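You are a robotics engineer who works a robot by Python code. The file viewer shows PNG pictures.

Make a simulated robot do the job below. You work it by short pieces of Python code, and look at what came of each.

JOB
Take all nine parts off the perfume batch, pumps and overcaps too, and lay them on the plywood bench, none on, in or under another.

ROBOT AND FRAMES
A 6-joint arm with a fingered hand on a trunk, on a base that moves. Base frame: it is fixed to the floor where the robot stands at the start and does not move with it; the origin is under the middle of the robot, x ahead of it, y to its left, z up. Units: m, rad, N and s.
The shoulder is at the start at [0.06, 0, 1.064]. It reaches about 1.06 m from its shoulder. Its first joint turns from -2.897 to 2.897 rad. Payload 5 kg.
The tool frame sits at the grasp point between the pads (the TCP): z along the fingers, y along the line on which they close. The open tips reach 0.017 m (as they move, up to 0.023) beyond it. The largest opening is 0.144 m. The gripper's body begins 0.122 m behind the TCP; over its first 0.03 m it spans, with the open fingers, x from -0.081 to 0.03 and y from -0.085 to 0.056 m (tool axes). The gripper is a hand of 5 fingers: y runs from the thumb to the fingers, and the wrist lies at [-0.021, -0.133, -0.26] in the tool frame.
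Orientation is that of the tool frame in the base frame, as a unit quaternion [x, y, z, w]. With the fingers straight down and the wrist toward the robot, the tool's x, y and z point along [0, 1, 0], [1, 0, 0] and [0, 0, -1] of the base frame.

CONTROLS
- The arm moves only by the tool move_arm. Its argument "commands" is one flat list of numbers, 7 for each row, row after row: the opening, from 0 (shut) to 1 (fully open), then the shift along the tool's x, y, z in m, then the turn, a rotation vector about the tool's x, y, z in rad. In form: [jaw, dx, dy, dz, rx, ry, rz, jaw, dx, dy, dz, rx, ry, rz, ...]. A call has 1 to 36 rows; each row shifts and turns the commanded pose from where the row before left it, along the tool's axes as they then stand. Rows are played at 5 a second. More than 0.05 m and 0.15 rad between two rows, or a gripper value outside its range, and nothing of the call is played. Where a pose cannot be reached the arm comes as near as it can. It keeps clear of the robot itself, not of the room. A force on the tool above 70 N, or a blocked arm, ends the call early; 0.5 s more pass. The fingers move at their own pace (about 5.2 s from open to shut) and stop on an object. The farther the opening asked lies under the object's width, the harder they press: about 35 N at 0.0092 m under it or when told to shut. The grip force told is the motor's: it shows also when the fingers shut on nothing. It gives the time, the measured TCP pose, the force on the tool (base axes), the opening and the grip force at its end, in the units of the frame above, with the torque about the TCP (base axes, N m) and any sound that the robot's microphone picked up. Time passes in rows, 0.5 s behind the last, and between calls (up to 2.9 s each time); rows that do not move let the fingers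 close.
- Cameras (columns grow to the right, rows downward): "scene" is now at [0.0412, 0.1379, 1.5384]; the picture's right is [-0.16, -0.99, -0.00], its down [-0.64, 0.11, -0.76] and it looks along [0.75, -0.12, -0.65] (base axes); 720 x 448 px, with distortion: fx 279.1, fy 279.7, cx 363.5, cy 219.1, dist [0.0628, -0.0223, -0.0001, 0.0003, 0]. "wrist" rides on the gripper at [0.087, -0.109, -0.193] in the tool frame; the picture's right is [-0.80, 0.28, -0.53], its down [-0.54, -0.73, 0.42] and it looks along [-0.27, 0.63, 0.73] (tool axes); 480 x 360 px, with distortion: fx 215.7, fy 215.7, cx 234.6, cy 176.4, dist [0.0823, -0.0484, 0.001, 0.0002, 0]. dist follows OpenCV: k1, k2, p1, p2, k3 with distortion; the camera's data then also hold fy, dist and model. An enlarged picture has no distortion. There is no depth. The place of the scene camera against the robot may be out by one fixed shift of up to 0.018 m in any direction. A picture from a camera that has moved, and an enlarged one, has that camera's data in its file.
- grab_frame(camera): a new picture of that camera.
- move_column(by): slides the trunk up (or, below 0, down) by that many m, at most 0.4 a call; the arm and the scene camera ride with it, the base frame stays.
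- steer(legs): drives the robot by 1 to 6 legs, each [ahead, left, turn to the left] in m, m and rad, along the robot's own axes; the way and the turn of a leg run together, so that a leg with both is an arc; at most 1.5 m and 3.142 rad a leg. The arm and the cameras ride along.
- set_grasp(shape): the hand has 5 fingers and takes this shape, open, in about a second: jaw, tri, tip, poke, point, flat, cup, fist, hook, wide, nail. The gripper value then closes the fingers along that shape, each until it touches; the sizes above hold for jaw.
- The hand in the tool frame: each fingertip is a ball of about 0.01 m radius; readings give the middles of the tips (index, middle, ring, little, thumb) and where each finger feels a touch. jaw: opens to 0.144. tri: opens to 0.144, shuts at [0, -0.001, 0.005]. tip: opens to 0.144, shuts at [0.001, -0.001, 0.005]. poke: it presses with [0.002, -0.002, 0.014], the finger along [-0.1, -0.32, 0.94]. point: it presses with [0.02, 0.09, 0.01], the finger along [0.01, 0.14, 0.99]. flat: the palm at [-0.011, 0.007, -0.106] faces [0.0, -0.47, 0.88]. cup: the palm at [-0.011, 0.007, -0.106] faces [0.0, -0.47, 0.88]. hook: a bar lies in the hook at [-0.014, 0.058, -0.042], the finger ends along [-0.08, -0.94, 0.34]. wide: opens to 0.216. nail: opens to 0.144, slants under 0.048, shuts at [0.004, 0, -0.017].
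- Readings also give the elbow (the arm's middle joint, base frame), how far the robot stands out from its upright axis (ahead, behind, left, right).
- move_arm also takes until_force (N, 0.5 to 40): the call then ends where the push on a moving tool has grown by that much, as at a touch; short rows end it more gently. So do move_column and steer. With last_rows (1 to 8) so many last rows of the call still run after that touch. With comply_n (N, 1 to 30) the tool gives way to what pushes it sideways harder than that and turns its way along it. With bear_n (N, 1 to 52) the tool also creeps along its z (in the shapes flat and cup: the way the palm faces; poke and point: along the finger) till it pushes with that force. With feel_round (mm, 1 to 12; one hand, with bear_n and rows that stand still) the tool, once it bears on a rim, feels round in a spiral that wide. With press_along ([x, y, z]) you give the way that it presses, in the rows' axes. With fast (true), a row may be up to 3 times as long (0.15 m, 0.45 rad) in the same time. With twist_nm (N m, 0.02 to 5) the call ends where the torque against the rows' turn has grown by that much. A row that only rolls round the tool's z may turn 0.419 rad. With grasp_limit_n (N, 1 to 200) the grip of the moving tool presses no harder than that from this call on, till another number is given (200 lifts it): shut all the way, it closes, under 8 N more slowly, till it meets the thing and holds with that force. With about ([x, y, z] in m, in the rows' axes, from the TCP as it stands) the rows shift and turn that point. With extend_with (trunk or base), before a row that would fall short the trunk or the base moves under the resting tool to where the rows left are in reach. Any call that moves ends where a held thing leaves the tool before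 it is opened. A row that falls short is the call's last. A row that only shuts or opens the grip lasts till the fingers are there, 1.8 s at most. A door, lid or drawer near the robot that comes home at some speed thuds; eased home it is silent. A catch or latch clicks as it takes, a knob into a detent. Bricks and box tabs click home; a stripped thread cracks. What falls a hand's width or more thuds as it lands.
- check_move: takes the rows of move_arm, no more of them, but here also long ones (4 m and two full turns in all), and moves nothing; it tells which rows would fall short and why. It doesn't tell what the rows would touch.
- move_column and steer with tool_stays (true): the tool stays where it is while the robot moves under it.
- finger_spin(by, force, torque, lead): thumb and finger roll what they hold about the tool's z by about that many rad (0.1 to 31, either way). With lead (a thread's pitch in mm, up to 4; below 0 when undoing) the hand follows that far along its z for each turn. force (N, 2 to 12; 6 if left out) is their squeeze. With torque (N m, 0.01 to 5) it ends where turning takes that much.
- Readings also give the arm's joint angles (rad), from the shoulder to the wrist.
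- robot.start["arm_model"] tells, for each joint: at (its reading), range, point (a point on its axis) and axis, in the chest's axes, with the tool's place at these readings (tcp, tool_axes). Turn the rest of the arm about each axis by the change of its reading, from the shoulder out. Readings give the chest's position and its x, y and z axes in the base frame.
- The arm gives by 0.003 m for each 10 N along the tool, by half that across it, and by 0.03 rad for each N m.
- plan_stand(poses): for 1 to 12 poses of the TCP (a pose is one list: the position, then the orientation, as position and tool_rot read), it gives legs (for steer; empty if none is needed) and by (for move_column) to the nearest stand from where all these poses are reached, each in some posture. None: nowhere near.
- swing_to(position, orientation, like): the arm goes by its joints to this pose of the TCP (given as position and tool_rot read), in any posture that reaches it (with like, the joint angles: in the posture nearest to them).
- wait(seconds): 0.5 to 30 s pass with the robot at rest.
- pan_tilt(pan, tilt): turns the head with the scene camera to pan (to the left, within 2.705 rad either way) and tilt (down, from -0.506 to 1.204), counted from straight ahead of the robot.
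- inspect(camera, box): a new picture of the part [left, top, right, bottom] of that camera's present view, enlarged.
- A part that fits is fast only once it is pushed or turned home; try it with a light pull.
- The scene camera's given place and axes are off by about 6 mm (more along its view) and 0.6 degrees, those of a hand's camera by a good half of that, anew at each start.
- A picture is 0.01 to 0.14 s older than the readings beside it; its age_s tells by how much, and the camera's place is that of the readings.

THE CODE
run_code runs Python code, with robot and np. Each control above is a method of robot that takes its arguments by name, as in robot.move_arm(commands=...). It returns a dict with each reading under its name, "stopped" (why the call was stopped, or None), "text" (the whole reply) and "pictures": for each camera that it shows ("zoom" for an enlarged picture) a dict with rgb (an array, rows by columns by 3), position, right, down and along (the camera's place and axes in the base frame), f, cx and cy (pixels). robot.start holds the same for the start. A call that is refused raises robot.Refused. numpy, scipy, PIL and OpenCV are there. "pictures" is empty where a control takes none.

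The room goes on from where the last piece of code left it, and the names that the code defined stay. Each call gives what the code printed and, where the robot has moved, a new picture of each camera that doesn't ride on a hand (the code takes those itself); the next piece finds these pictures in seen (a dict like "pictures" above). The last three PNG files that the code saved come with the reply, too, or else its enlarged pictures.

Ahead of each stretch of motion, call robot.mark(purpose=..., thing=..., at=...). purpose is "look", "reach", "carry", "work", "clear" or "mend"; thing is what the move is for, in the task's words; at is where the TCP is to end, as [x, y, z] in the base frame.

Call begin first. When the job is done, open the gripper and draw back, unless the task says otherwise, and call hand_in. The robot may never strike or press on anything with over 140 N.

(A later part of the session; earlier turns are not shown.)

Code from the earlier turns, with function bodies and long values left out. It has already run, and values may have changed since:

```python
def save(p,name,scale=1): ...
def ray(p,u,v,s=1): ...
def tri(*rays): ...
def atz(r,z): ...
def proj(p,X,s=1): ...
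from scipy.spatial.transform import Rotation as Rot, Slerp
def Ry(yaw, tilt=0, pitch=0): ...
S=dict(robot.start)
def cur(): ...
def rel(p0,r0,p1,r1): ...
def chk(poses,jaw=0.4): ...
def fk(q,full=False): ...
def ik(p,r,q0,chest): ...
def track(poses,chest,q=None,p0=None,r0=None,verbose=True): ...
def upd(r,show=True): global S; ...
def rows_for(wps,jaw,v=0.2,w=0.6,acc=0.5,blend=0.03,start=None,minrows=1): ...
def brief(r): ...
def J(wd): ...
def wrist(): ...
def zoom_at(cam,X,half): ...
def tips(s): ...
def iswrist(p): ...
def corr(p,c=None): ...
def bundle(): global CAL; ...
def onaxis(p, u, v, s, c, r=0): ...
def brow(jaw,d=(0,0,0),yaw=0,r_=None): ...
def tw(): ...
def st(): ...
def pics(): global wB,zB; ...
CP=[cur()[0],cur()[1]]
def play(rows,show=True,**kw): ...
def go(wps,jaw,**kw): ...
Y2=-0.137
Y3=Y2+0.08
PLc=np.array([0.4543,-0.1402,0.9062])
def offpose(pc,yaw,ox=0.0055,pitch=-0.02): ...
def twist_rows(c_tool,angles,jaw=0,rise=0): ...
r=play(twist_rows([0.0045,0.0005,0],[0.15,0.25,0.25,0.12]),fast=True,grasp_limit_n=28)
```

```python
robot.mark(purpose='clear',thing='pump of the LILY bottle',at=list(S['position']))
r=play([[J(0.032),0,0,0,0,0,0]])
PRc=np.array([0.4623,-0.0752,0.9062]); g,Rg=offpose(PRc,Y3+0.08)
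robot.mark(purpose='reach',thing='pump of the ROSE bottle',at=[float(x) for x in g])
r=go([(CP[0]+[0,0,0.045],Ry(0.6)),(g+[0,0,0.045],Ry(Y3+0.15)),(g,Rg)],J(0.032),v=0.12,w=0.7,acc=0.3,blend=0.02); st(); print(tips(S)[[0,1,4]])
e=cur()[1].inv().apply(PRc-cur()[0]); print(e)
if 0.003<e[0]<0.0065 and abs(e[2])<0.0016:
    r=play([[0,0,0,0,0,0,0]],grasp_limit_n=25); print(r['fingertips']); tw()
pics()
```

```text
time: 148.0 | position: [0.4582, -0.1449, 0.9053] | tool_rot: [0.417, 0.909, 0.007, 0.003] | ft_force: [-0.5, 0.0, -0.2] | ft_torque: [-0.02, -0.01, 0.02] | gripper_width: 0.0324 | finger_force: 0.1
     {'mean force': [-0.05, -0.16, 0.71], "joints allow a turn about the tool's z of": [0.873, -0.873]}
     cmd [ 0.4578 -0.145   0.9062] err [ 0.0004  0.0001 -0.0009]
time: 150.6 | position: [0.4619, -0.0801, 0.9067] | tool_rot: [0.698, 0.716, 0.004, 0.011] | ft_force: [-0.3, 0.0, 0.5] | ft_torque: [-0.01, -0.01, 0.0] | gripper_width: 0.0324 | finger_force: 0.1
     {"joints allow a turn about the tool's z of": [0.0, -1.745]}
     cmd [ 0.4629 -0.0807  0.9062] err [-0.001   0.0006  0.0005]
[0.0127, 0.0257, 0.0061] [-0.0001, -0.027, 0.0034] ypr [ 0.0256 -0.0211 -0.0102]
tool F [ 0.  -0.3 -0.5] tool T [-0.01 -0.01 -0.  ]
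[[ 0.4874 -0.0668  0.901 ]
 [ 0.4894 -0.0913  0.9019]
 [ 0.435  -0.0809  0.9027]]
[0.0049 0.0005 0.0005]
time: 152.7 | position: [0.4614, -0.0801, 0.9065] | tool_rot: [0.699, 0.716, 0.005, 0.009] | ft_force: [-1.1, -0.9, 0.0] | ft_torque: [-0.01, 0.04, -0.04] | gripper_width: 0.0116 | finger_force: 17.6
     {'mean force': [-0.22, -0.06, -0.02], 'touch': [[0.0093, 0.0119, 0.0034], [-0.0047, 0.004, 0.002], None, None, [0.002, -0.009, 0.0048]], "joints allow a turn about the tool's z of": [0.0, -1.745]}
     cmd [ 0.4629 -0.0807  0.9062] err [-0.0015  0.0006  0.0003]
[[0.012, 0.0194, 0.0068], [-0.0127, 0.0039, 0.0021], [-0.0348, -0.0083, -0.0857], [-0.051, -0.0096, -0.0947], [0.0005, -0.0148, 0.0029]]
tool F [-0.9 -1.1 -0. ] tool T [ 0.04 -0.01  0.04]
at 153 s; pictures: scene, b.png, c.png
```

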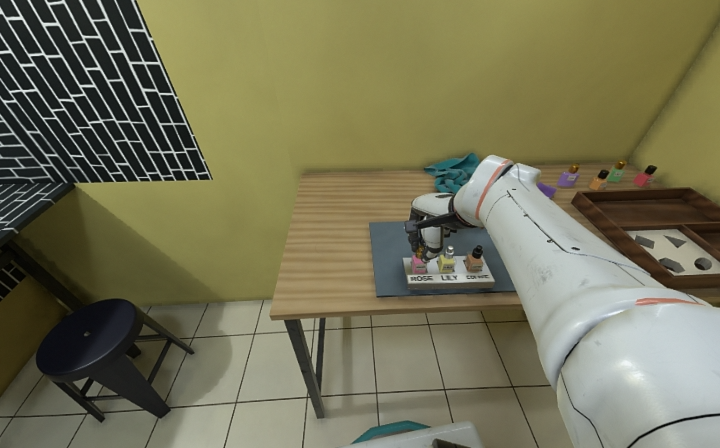

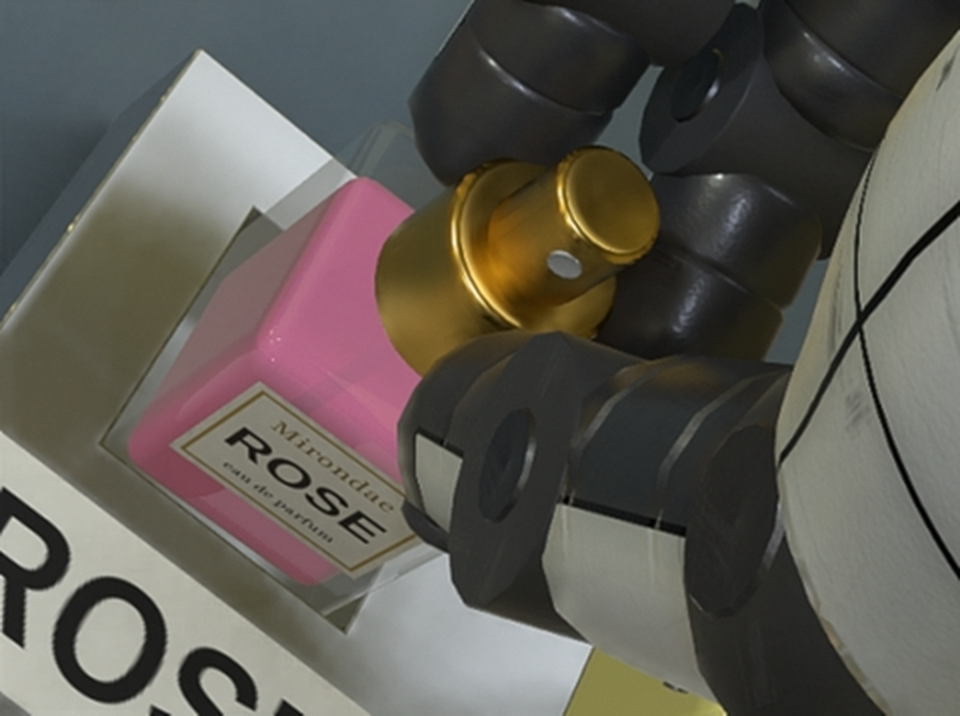

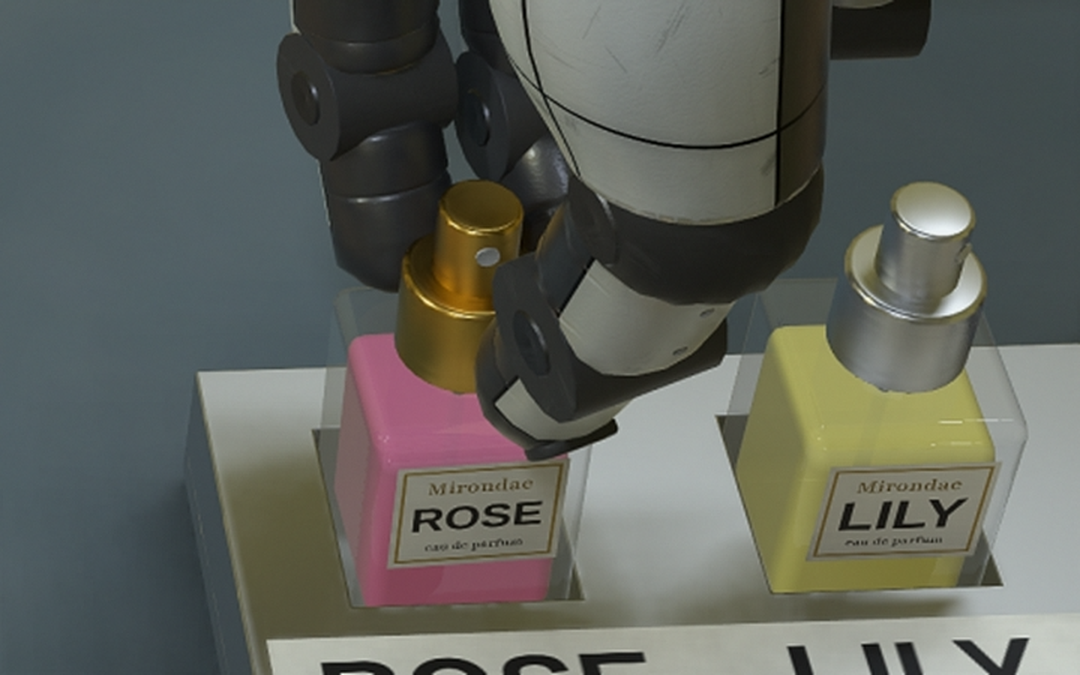

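```python
robot.mark(purpose='work',thing='pump of the ROSE bottle',at=[0.466,-0.079,0.906])
r=play(twist_rows([0.0045,0.0005,0],[0.15,0.25,0.25,0.12]),fast=True,grasp_limit_n=28); print(r['fingertips']); tw(); pics()
```

```text
time: 154.0 | position: [0.4661, -0.0807, 0.9071] | tool_rot: [0.381, 0.925, 0.005, 0.008] | ft_force: [0.4, -0.4, -0.9] | ft_torque: [0.0, -0.03, -0.01] | gripper_width: 0.0062 | finger_force: 19.5
     {'touch': [[0.0097, 0.0137, 0.0052], [-0.0054, 0.0015, 0.0033], None, None, [0.0014, -0.0059, 0.0027]], "joints allow a turn about the tool's z of": [0.873, -1.047]}
     cmd [ 0.4662 -0.0797  0.9062] err [-0.0001 -0.001   0.0009]
[[0.0121, 0.0191, 0.0059], [-0.0141, -0.0013, 0.0023], [-0.0348, -0.007, -0.0928], [-0.0519, -0.0086, -0.0999], [-0.0009, -0.013, 0.0031]]
tool F [-0.6 -0.   0.9] tool T [-0.02 -0.02  0.01]
at 154 s; pictures: scene, b.png, c.png
```

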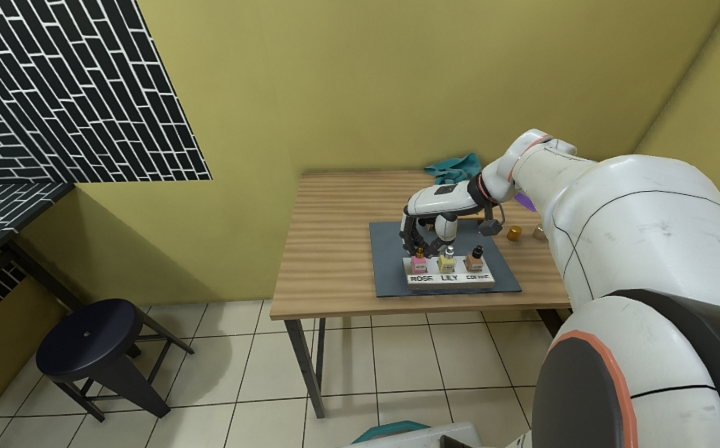

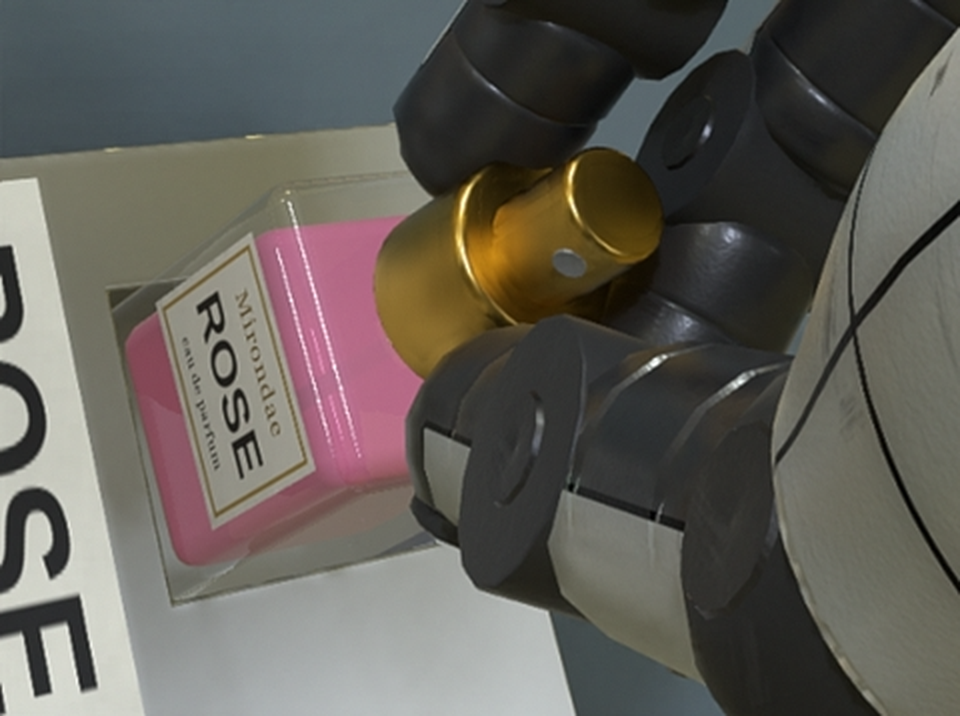

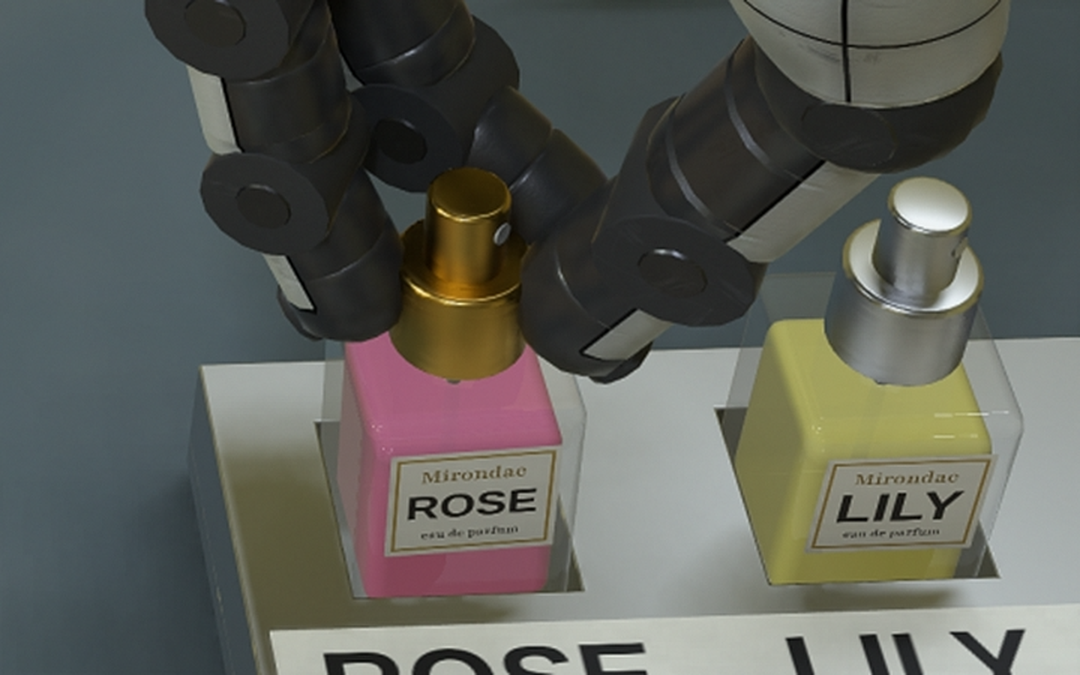

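```python
robot.mark(purpose='clear',thing='pump of the ROSE bottle',at=[0.463,-0.076,0.948])
r=play([[J(0.032),0,0,0,0,0,0]])
Y4=Y2+0.16
r=go([(CP[0]+[-0.001,0.001,0.022],Ry(0.6)),([0.463,-0.076,0.948],Ry(Y4))],J(0.06),v=0.12,w=0.7,acc=0.3,blend=0.02)
upd(robot.set_grasp(shape='tip'),False)
wB=zoom_at('wrist',PRc,45);zB=zoom_at('scene',[0.45,-0.14,0.87],55)
save(wB,'b.png',2); save(zB,'c.png',1.5)
```

```text
time: 155.7 | position: [0.466, -0.0805, 0.9071] | tool_rot: [0.383, 0.924, 0.007, 0.007] | ft_force: [0.1, -1.1, -0.2] | ft_torque: [0.01, -0.02, 0.0] | gripper_width: 0.0318 | finger_force: 0.1
     {'mean force': [0.01, -0.14, -0.15], "joints allow a turn about the tool's z of": [0.873, -1.047]}
     cmd [ 0.4662 -0.0797  0.9062] err [-0.0002 -0.0008  0.0009]
time: 157.8 | position: [0.4622, -0.0773, 0.9475] | tool_rot: [0.7, 0.714, -0.002, 0.003] | ft_force: [0.1, -0.5, 0.0] | ft_torque: [-0.03, 0.02, -0.02] | gripper_width: 0.0582 | finger_force: 0.1
     {"joints allow a turn about the tool's z of": [0.175, -1.745]}
     cmd [ 0.463 -0.076  0.948] err [-0.0008 -0.0013 -0.0005]
at 159 s; pictures: scene, b.png, c.png
```

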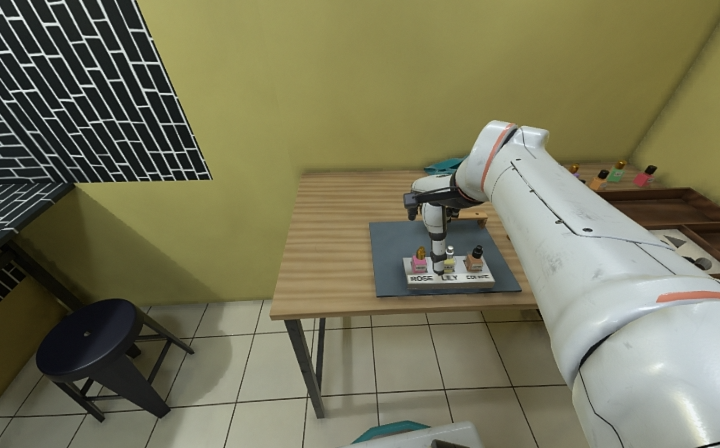

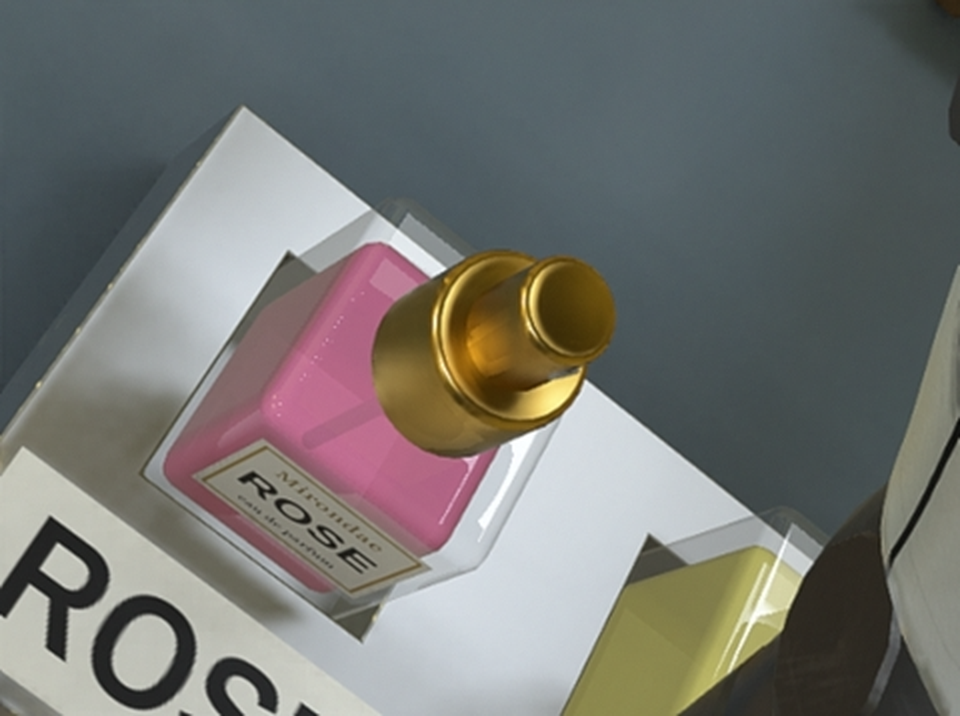

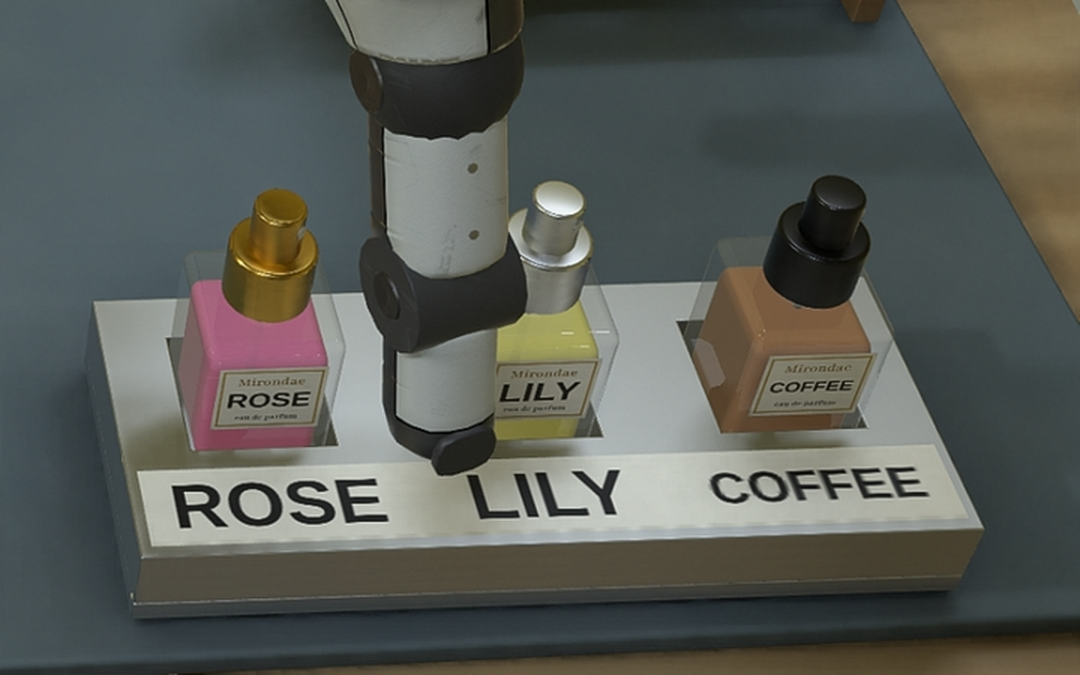

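```python
a=atz(ray(corr(wB),569,308,2),0.918)
bR,bL,bC=[atz(ray(corr(zB),u,v,1.5),0.9181) for u,v in((280,207),(559,199),(839,194))]; print(a,bR,bL,bC)
pc=(a+bR+[-0.0005,-0.001,0])/2
g=np.r_[pc[:2],0.9052]-Ry(Y4).apply([0.0007,-0.0007,0])
robot.mark(purpose='reach',thing='pump of the ROSE bottle',at=[float(x) for x in g])
r=go([(g+[0,0,0.025],Ry(Y4)),(g,Ry(Y4))],J(0.030),v=0.012,blend=0.01); st(); T=tips(S); print(T[[0,4]],T[[0,4]].mean(0),pc); pics()
```

```text
[ 0.4619 -0.0742  0.918 ] [ 0.4629 -0.0743  0.9181] [ 0.4543 -0.1389  0.9181] [ 0.4448 -0.2036  0.9181]
time: 162.9 | position: [0.4621, -0.0742, 0.9047] | tool_rot: [0.699, 0.716, -0.003, 0.003] | ft_force: [0.7, -0.2, -1.5] | ft_torque: [-0.02, 0.05, 0.02] | gripper_width: 0.0309 | finger_force: 0.0
     {"joints allow a turn about the tool's z of": [0.0, -1.745]}
     cmd [ 0.4629 -0.0754  0.9052] err [-0.0008  0.0012 -0.0005]
[0.0024, 0.0242, 0.0043] [0.0004, -0.0269, 0.0038] ypr [ 0.024   0.0001 -0.0085]
tool F [-0.2  0.7  1.5] tool T [ 0.05 -0.02 -0.02]
[[ 0.4862 -0.0713  0.9004]
 [ 0.4352 -0.0745  0.9009]] [ 0.4607 -0.0729  0.9006] [ 0.4622 -0.0747  0.9181]
at 163 s; pictures: scene, b.png, c.png
```

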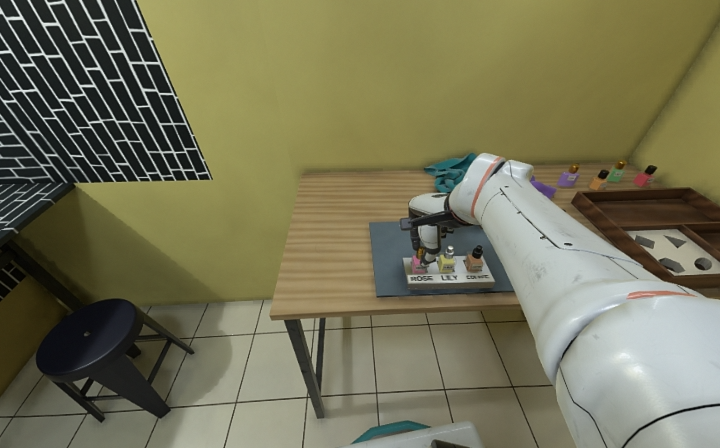

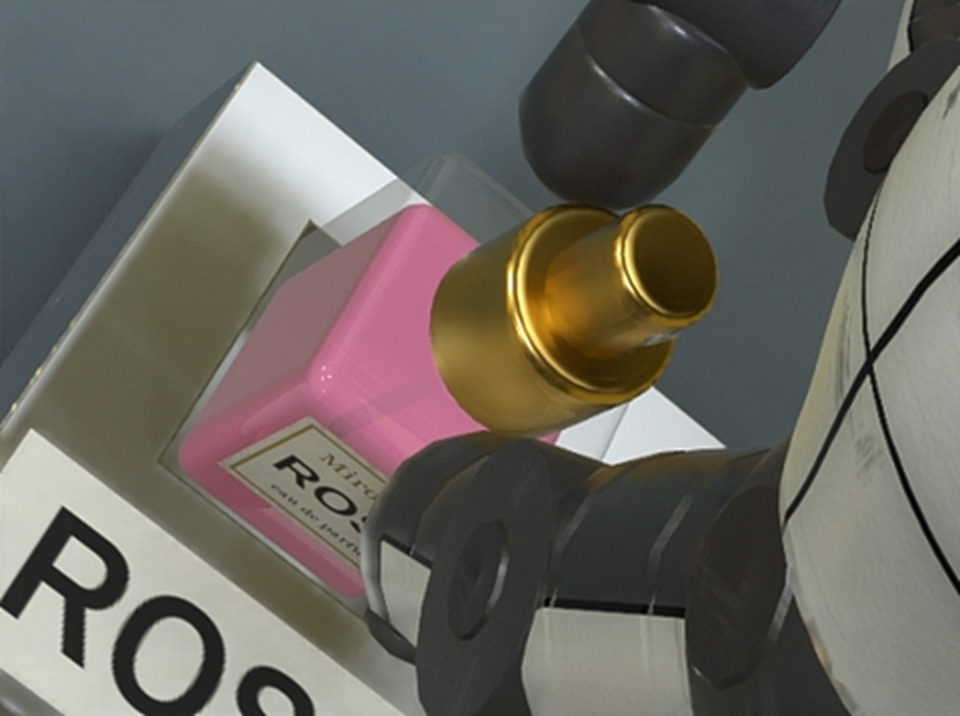

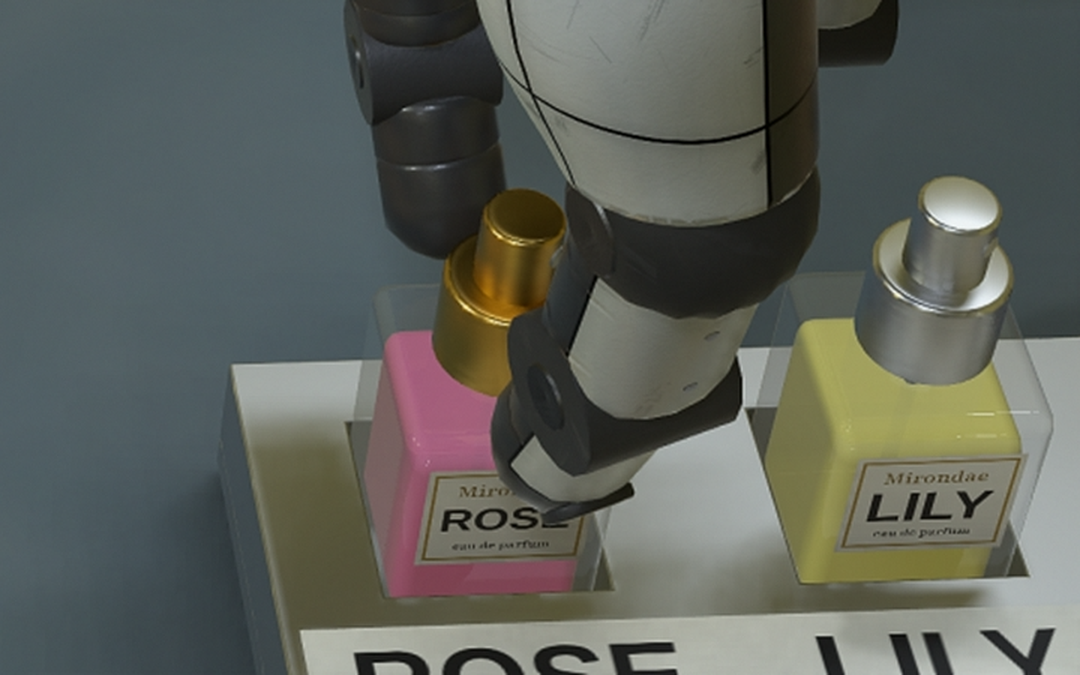

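```python
r=play([[J(0.028),-0.001,0.0004,0,0,0,0]])
zA=zB
robot.mark(purpose='work',thing='pump of the ROSE bottle',at=[float(x) for x in g])
r=upd(robot.finger_spin(by=-6.28,force=6)); st(); pics()
```

```text
time: 163.6 | position: [0.4634, -0.0758, 0.904] | tool_rot: [0.699, 0.716, -0.003, 0.003] | ft_force: [0.7, -0.9, -0.4] | ft_torque: [0.01, 0.0, -0.01] | gripper_width: 0.03 | finger_force: 12.0
     {'touch': [[0.0026, 0.0115, 0.0027], None, None, None, [0.0007, -0.0091, 0.0009]], "joints allow a turn about the tool's z of": [0.0, -1.745]}
     cmd [ 0.4633 -0.0764  0.9052] err [ 0.0001  0.0006 -0.0012]
time: 182.2
position: [0.4634, -0.0758, 0.9041]
tool_rot: [0.699, 0.716, -0.003, 0.003]
ft_force: [-0.4, 0.2, -0.6]
ft_torque: [-0.02, 0.01, -0.01]
gripper_width: 0.0371
finger_force: 0.1
shape: tip
fingertips: [[0.003, 0.0235, 0.0041], [-0.0139, -0.0028, -0.0595], [-0.0347, -0.0106, -0.0727], [-0.0521, -0.011, -0.0825], [0.0018, -0.0242, 0.0032]]
joint angles: [0.349, -0.442, 0.0, 2.316, 0.14, 0.791, -0.785]
elbow: [-0.0509, 0.0425, 1.2485]
trunk travel left (down, up): [-0.323, 0.267]
robot x, y, heading: [0.0003, -0.0036, -0.001]
stands out: [0.529, 0.319, 0.319, 0.319]
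chest position: [0.0009, 0.0001, 0.9135]
chest axes: [[1.0, 0.0, -0.0001], [0.0, 1.0, -0.0003], [0.0001, 0.0003, 1.0]]
head pan, tilt: [-0.164, 0.707]
fingers rolled: -6.248
strokes: 9
[0.003, 0.0235, 0.0041] [0.0018, -0.0242, 0.0032] ypr [ 0.024   0.0001 -0.0085]
tool F [ 0.2 -0.4  0.6] tool T [ 0.01 -0.02  0.01]
at 182 s; pictures: scene, b.png, c.png
```

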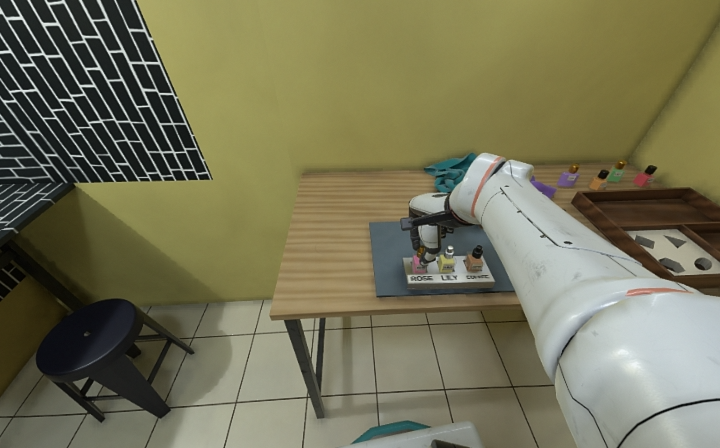

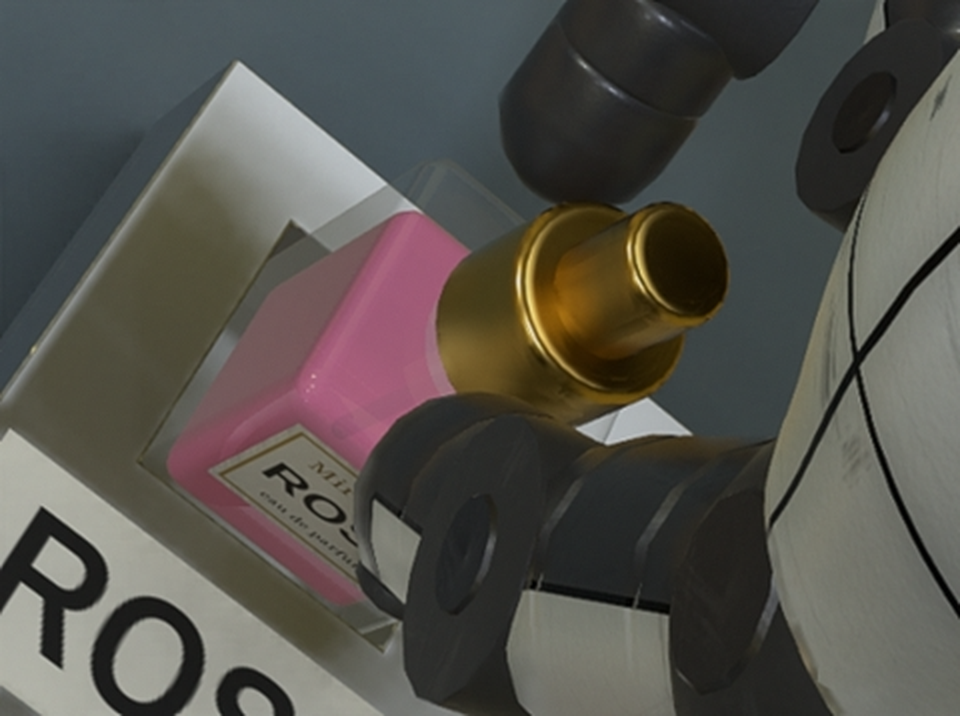

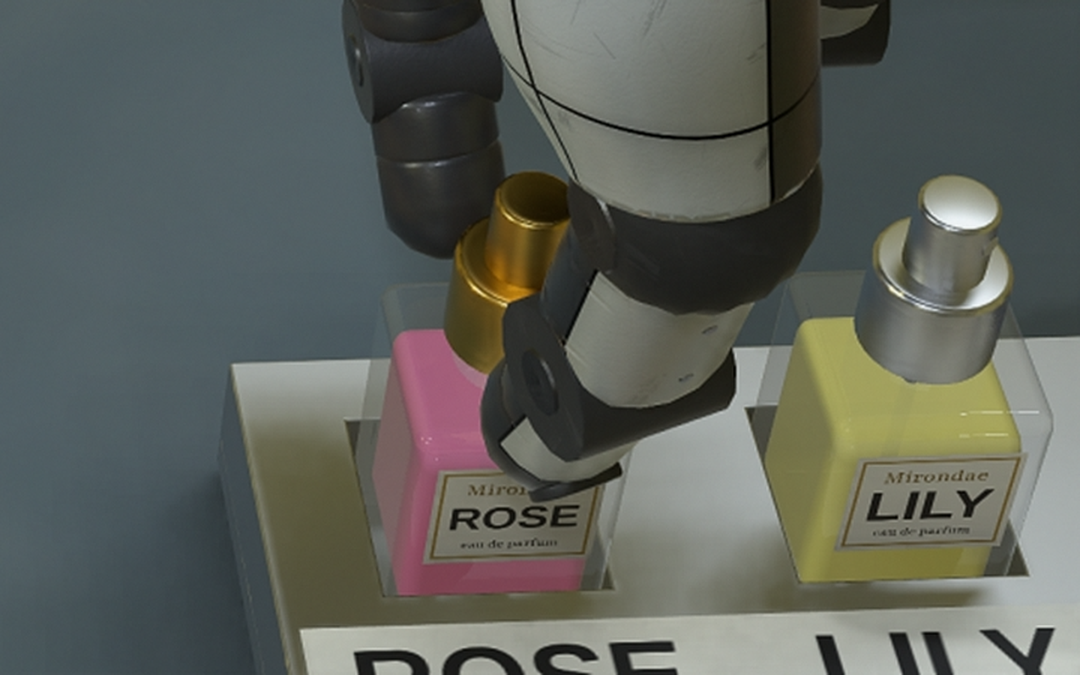

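```python
zA2=zB
r=play([[0,0,0,0,0,0,0]],grasp_limit_n=8); st()
r=play([[0,0,0,-0.002,0,0,0]]*3); st(); pics()
```

```text
time: 183.6 | position: [0.4634, -0.0756, 0.9041] | tool_rot: [0.699, 0.715, -0.003, 0.003] | ft_force: [-0.2, 0.8, 0.0] | ft_torque: [0.0, 0.0, 0.0] | gripper_width: 0.0164 | finger_force: 7.2
     {'mean force': [-0.38, 0.21, 0.03], 'touch': [[-0.0004, 0.0111, 0.0054], None, None, None, [-0.0014, -0.0104, 0.0044]], "joints allow a turn about the tool's z of": [0.0, -1.745]}
     cmd [ 0.4633 -0.0764  0.9052] err [ 0.0001  0.0008 -0.0011]
[0.001, 0.0178, 0.0054] [0.0001, -0.0189, 0.0035] ypr [ 0.0226  0.0001 -0.0085]
tool F [ 0.8 -0.2 -0. ] tool T [0. 0. 0.]
time: 184.6 | position: [0.4623, -0.0765, 0.91] | tool_rot: [0.699, 0.716, -0.003, 0.004] | ft_force: [-0.7, -0.2, -0.9] | ft_torque: [-0.01, 0.0, 0.01] | gripper_width: 0.0164 | finger_force: 8.3
     {'touch': [[-0.0003, 0.0113, 0.0053], None, None, None, [-0.0014, -0.0106, 0.005]], "joints allow a turn about the tool's z of": [0.175, -1.745]}
     cmd [ 0.4633 -0.0764  0.9112] err [-0.001  -0.0001 -0.0012]
[0.001, 0.0178, 0.0054] [0.0001, -0.0189, 0.0035] ypr [ 0.024  -0.0013 -0.0099]
tool F [-0.2 -0.7  0.9] tool T [ 0.   -0.01 -0.01]
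at 185 s; pictures: scene, b.png, c.png
```

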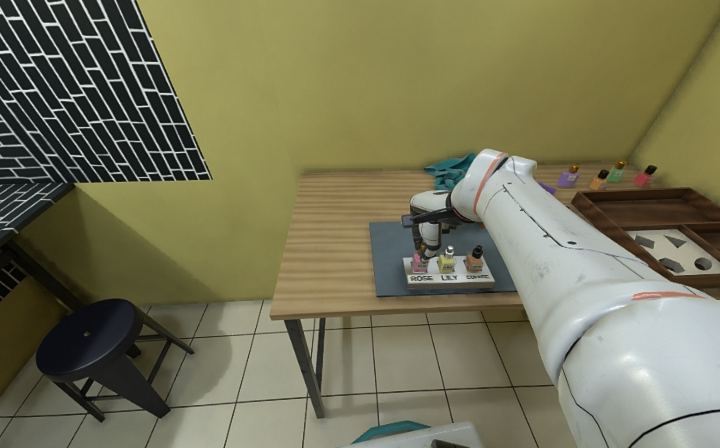

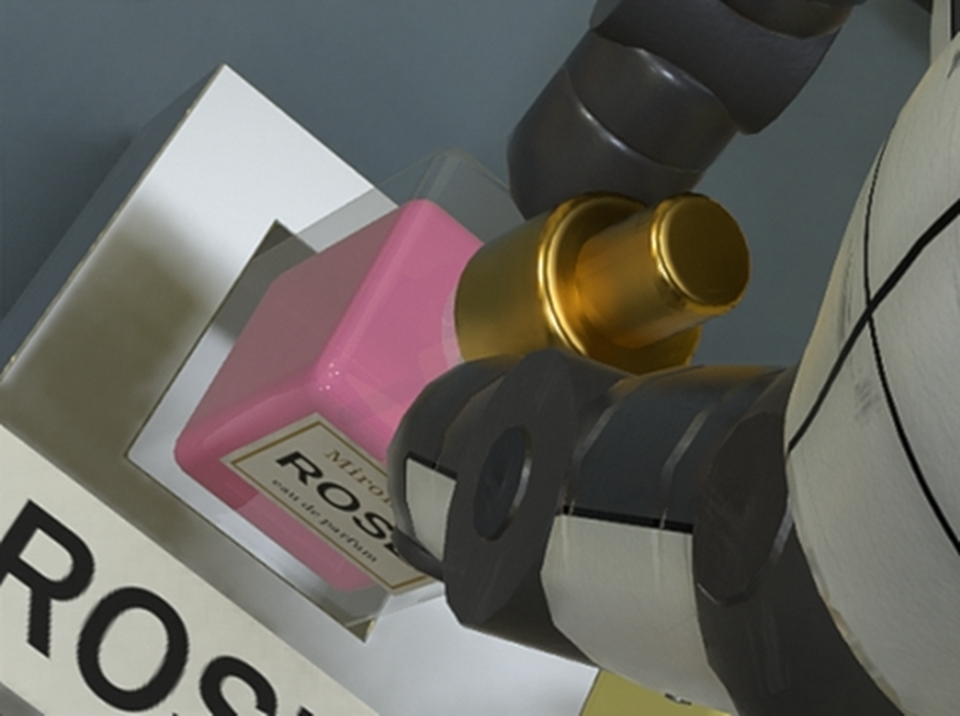

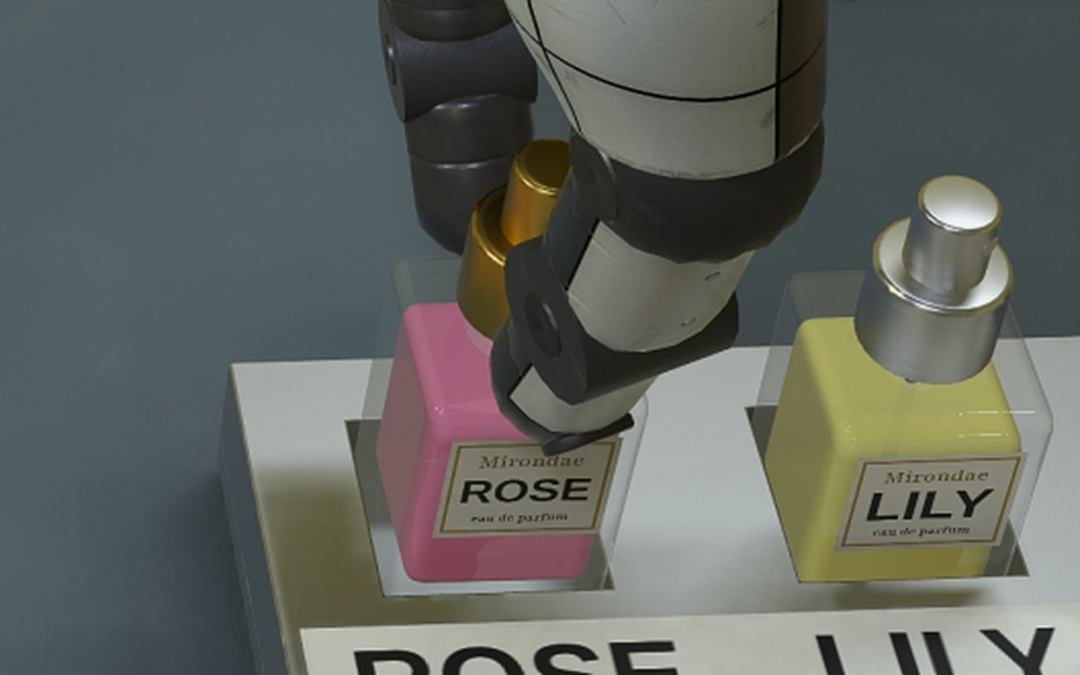

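```python
r=play([[0,0,0,0.0025,0,0,0]]*2)
r=upd(robot.finger_spin(by=-3.5,force=6),False); brief(r); st(); pics()
```

```text
time: 185.4 | position: [0.4636, -0.0774, 0.9057] | tool_rot: [0.699, 0.716, -0.003, 0.003] | ft_force: [0.5, -0.3, -0.8] | ft_torque: [0.03, -0.02, 0.02] | gripper_width: 0.0164 | finger_force: 7.7
     {'touch': [[0.0006, 0.0111, 0.0047], None, None, None, [-0.0018, -0.0101, 0.0054]], "joints allow a turn about the tool's z of": [0.0, -1.745]}
     cmd [ 0.4633 -0.0764  0.9062] err [ 0.0003 -0.001  -0.0005]
time: 198.1 | position: [0.4624, -0.0762, 0.9062] | tool_rot: [0.699, 0.716, -0.003, 0.003] | ft_force: [0.4, -0.2, -0.6] | ft_torque: [0.02, 0.0, 0.01] | gripper_width: 0.0248 | finger_force: 0.1
     {'fingers rolled': -3.508, 'strokes': 6}
[0.0009, 0.0219, 0.0064] [0.0, -0.0233, 0.0035] ypr [ 0.024   0.0001 -0.0085]
tool F [-0.2  0.4  0.6] tool T [-0.    0.02 -0.01]
at 198 s; pictures: scene, b.png, c.png
```

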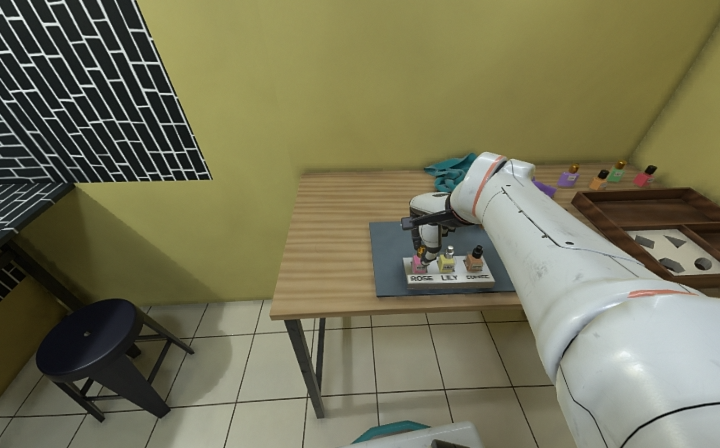

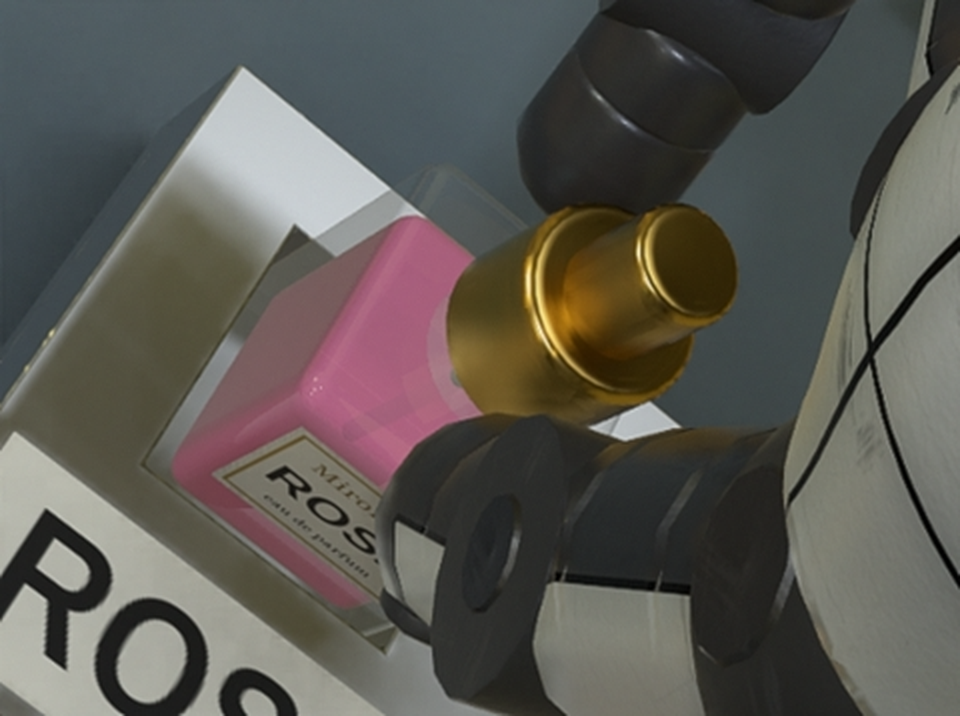

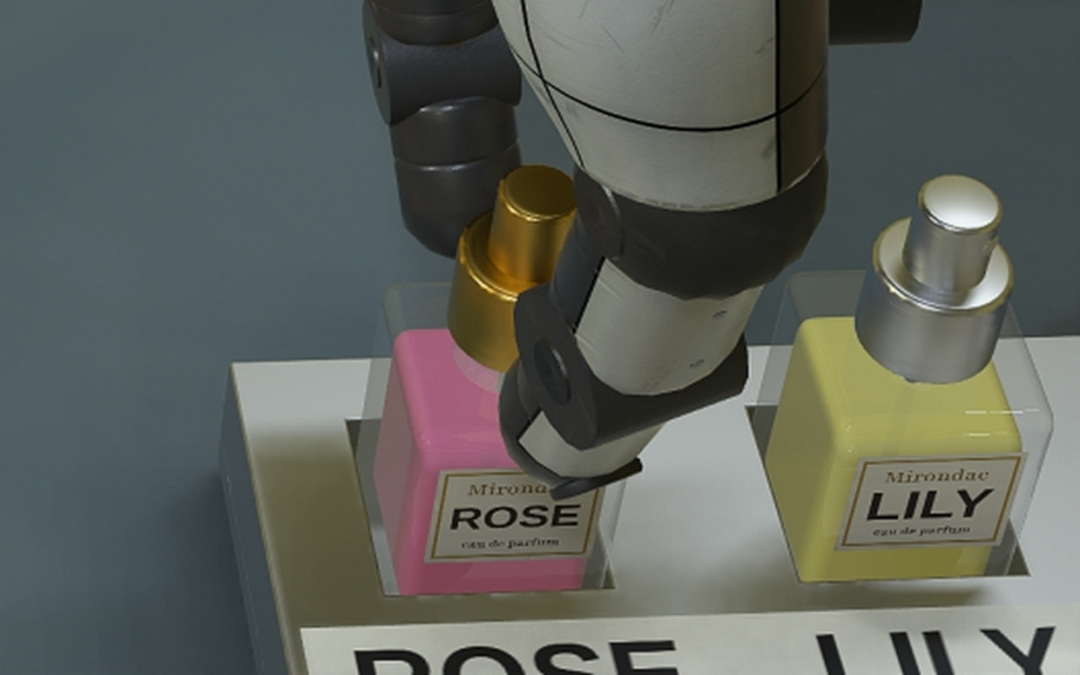

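```python
r=upd(robot.finger_spin(by=-2.5,force=6),False); brief(r); st(); pics()
```

```text
time: 209.0 | position: [0.4625, -0.0762, 0.9062] | tool_rot: [0.699, 0.716, -0.003, 0.003] | ft_force: [-0.7, -1.1, -0.6] | ft_torque: [0.0, 0.03, 0.02] | gripper_width: 0.0301 | finger_force: 0.0
     {'mean force': [-0.45, 0.06, 0.01], 'fingers rolled': -2.461, 'strokes': 4}
[0.003, 0.0237, 0.0047] [-0.0012, -0.0224, 0.0033] ypr [ 0.024   0.0001 -0.0085]
tool F [-1.1 -0.7  0.6] tool T [ 0.03  0.   -0.02]
at 209 s; pictures: scene, b.png, c.png
```

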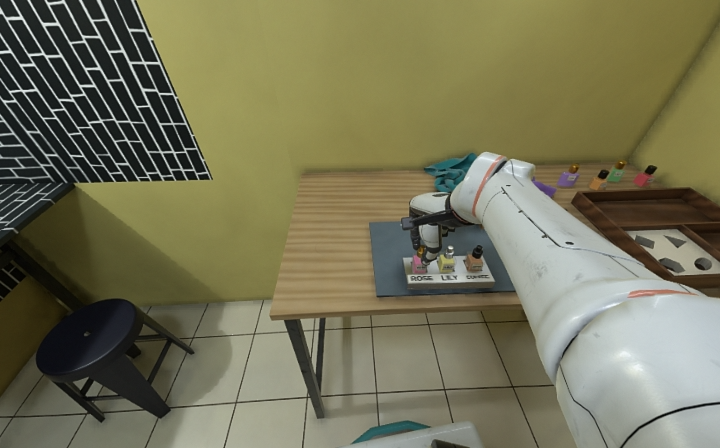

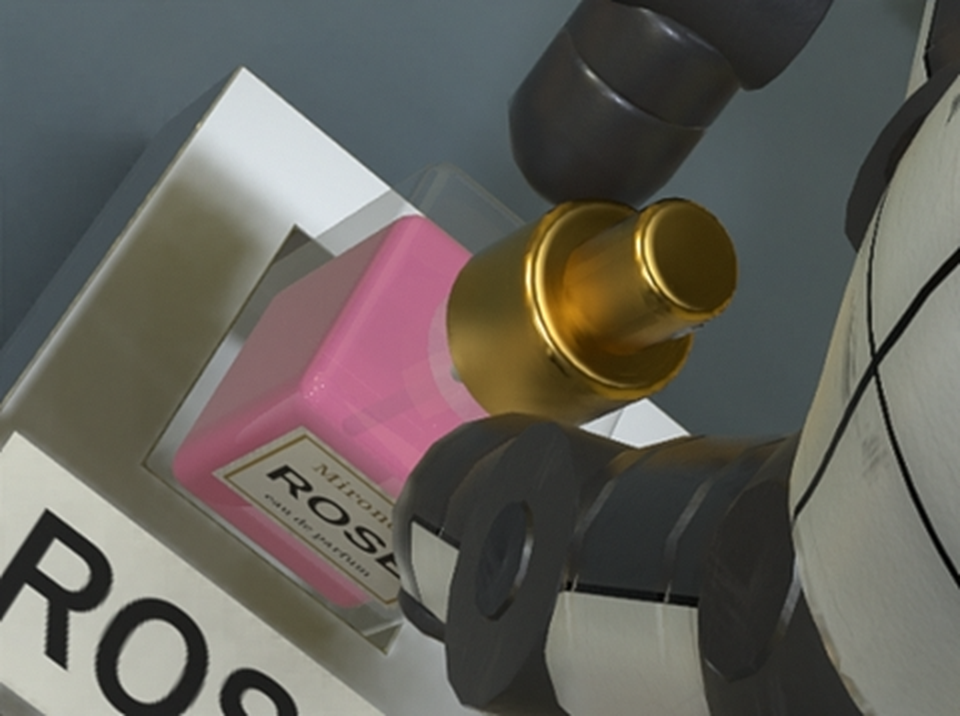

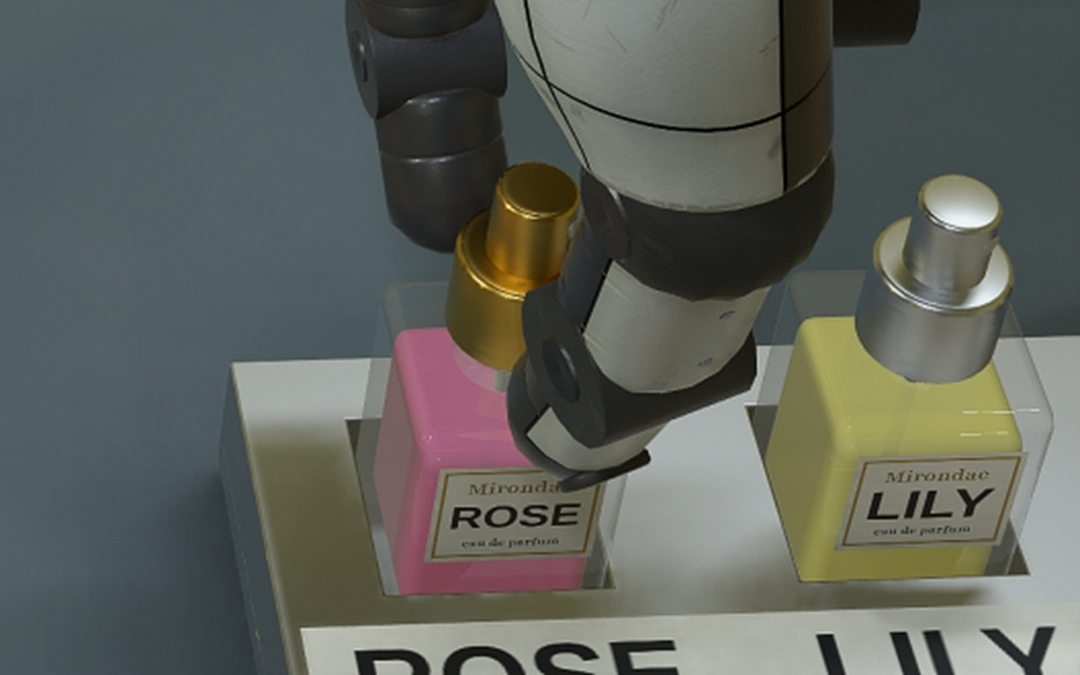

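```python
robot.mark(purpose='carry',thing='pump of the ROSE bottle',at=[0.66,0.12,0.835])
r=play([[0,0,0,0,0,0,0]],grasp_limit_n=7); st()
r=play([[0,0,0,-0.002,0,0,0],[0,0,0,-0.004,0,0,0],[0,0,0,-0.003,0,0,0]]); st(); pics()
```

```text
time: 210.3 | position: [0.4624, -0.0762, 0.9062] | tool_rot: [0.699, 0.716, -0.003, 0.003] | ft_force: [-0.9, -0.3, -0.3] | ft_torque: [0.0, 0.0, -0.01] | gripper_width: 0.0165 | finger_force: 6.8
     {'mean force': [-0.2, 0.1, 0.11], 'touch': [[-0.0002, 0.011, 0.0048], None, None, None, [0.001, -0.0095, 0.0045]], "joints allow a turn about the tool's z of": [0.0, -1.745]}
     cmd [ 0.4633 -0.0764  0.9062] err [-0.0009  0.0002 -0.    ]
[0.0007, 0.0182, 0.005] [-0.0002, -0.018, 0.0034] ypr [ 0.024   0.0001 -0.0085]
tool F [-0.3 -0.9  0.3] tool T [0.   0.   0.01]
time: 211.3 | position: [0.462, -0.0776, 0.9136] | tool_rot: [0.699, 0.716, -0.003, 0.004] | ft_force: [-0.1, 0.4, -0.4] | ft_torque: [0.01, 0.01, 0.02] | gripper_width: 0.0167 | finger_force: 6.9
     {'touch': [[0.0004, 0.011, 0.0057], None, None, None, [0.0002, -0.0093, 0.0036]], "joints allow a turn about the tool's z of": [0.175, -1.745]}
     cmd [ 0.4633 -0.0764  0.9152] err [-0.0013 -0.0012 -0.0016]
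[0.0007, 0.0182, 0.005] [-0.0002, -0.018, 0.0034] ypr [ 0.024  -0.0013 -0.0099]
tool F [ 0.4 -0.1  0.4] tool T [ 0.01  0.01 -0.02]
at 211 s; pictures: scene, b.png, c.png
```

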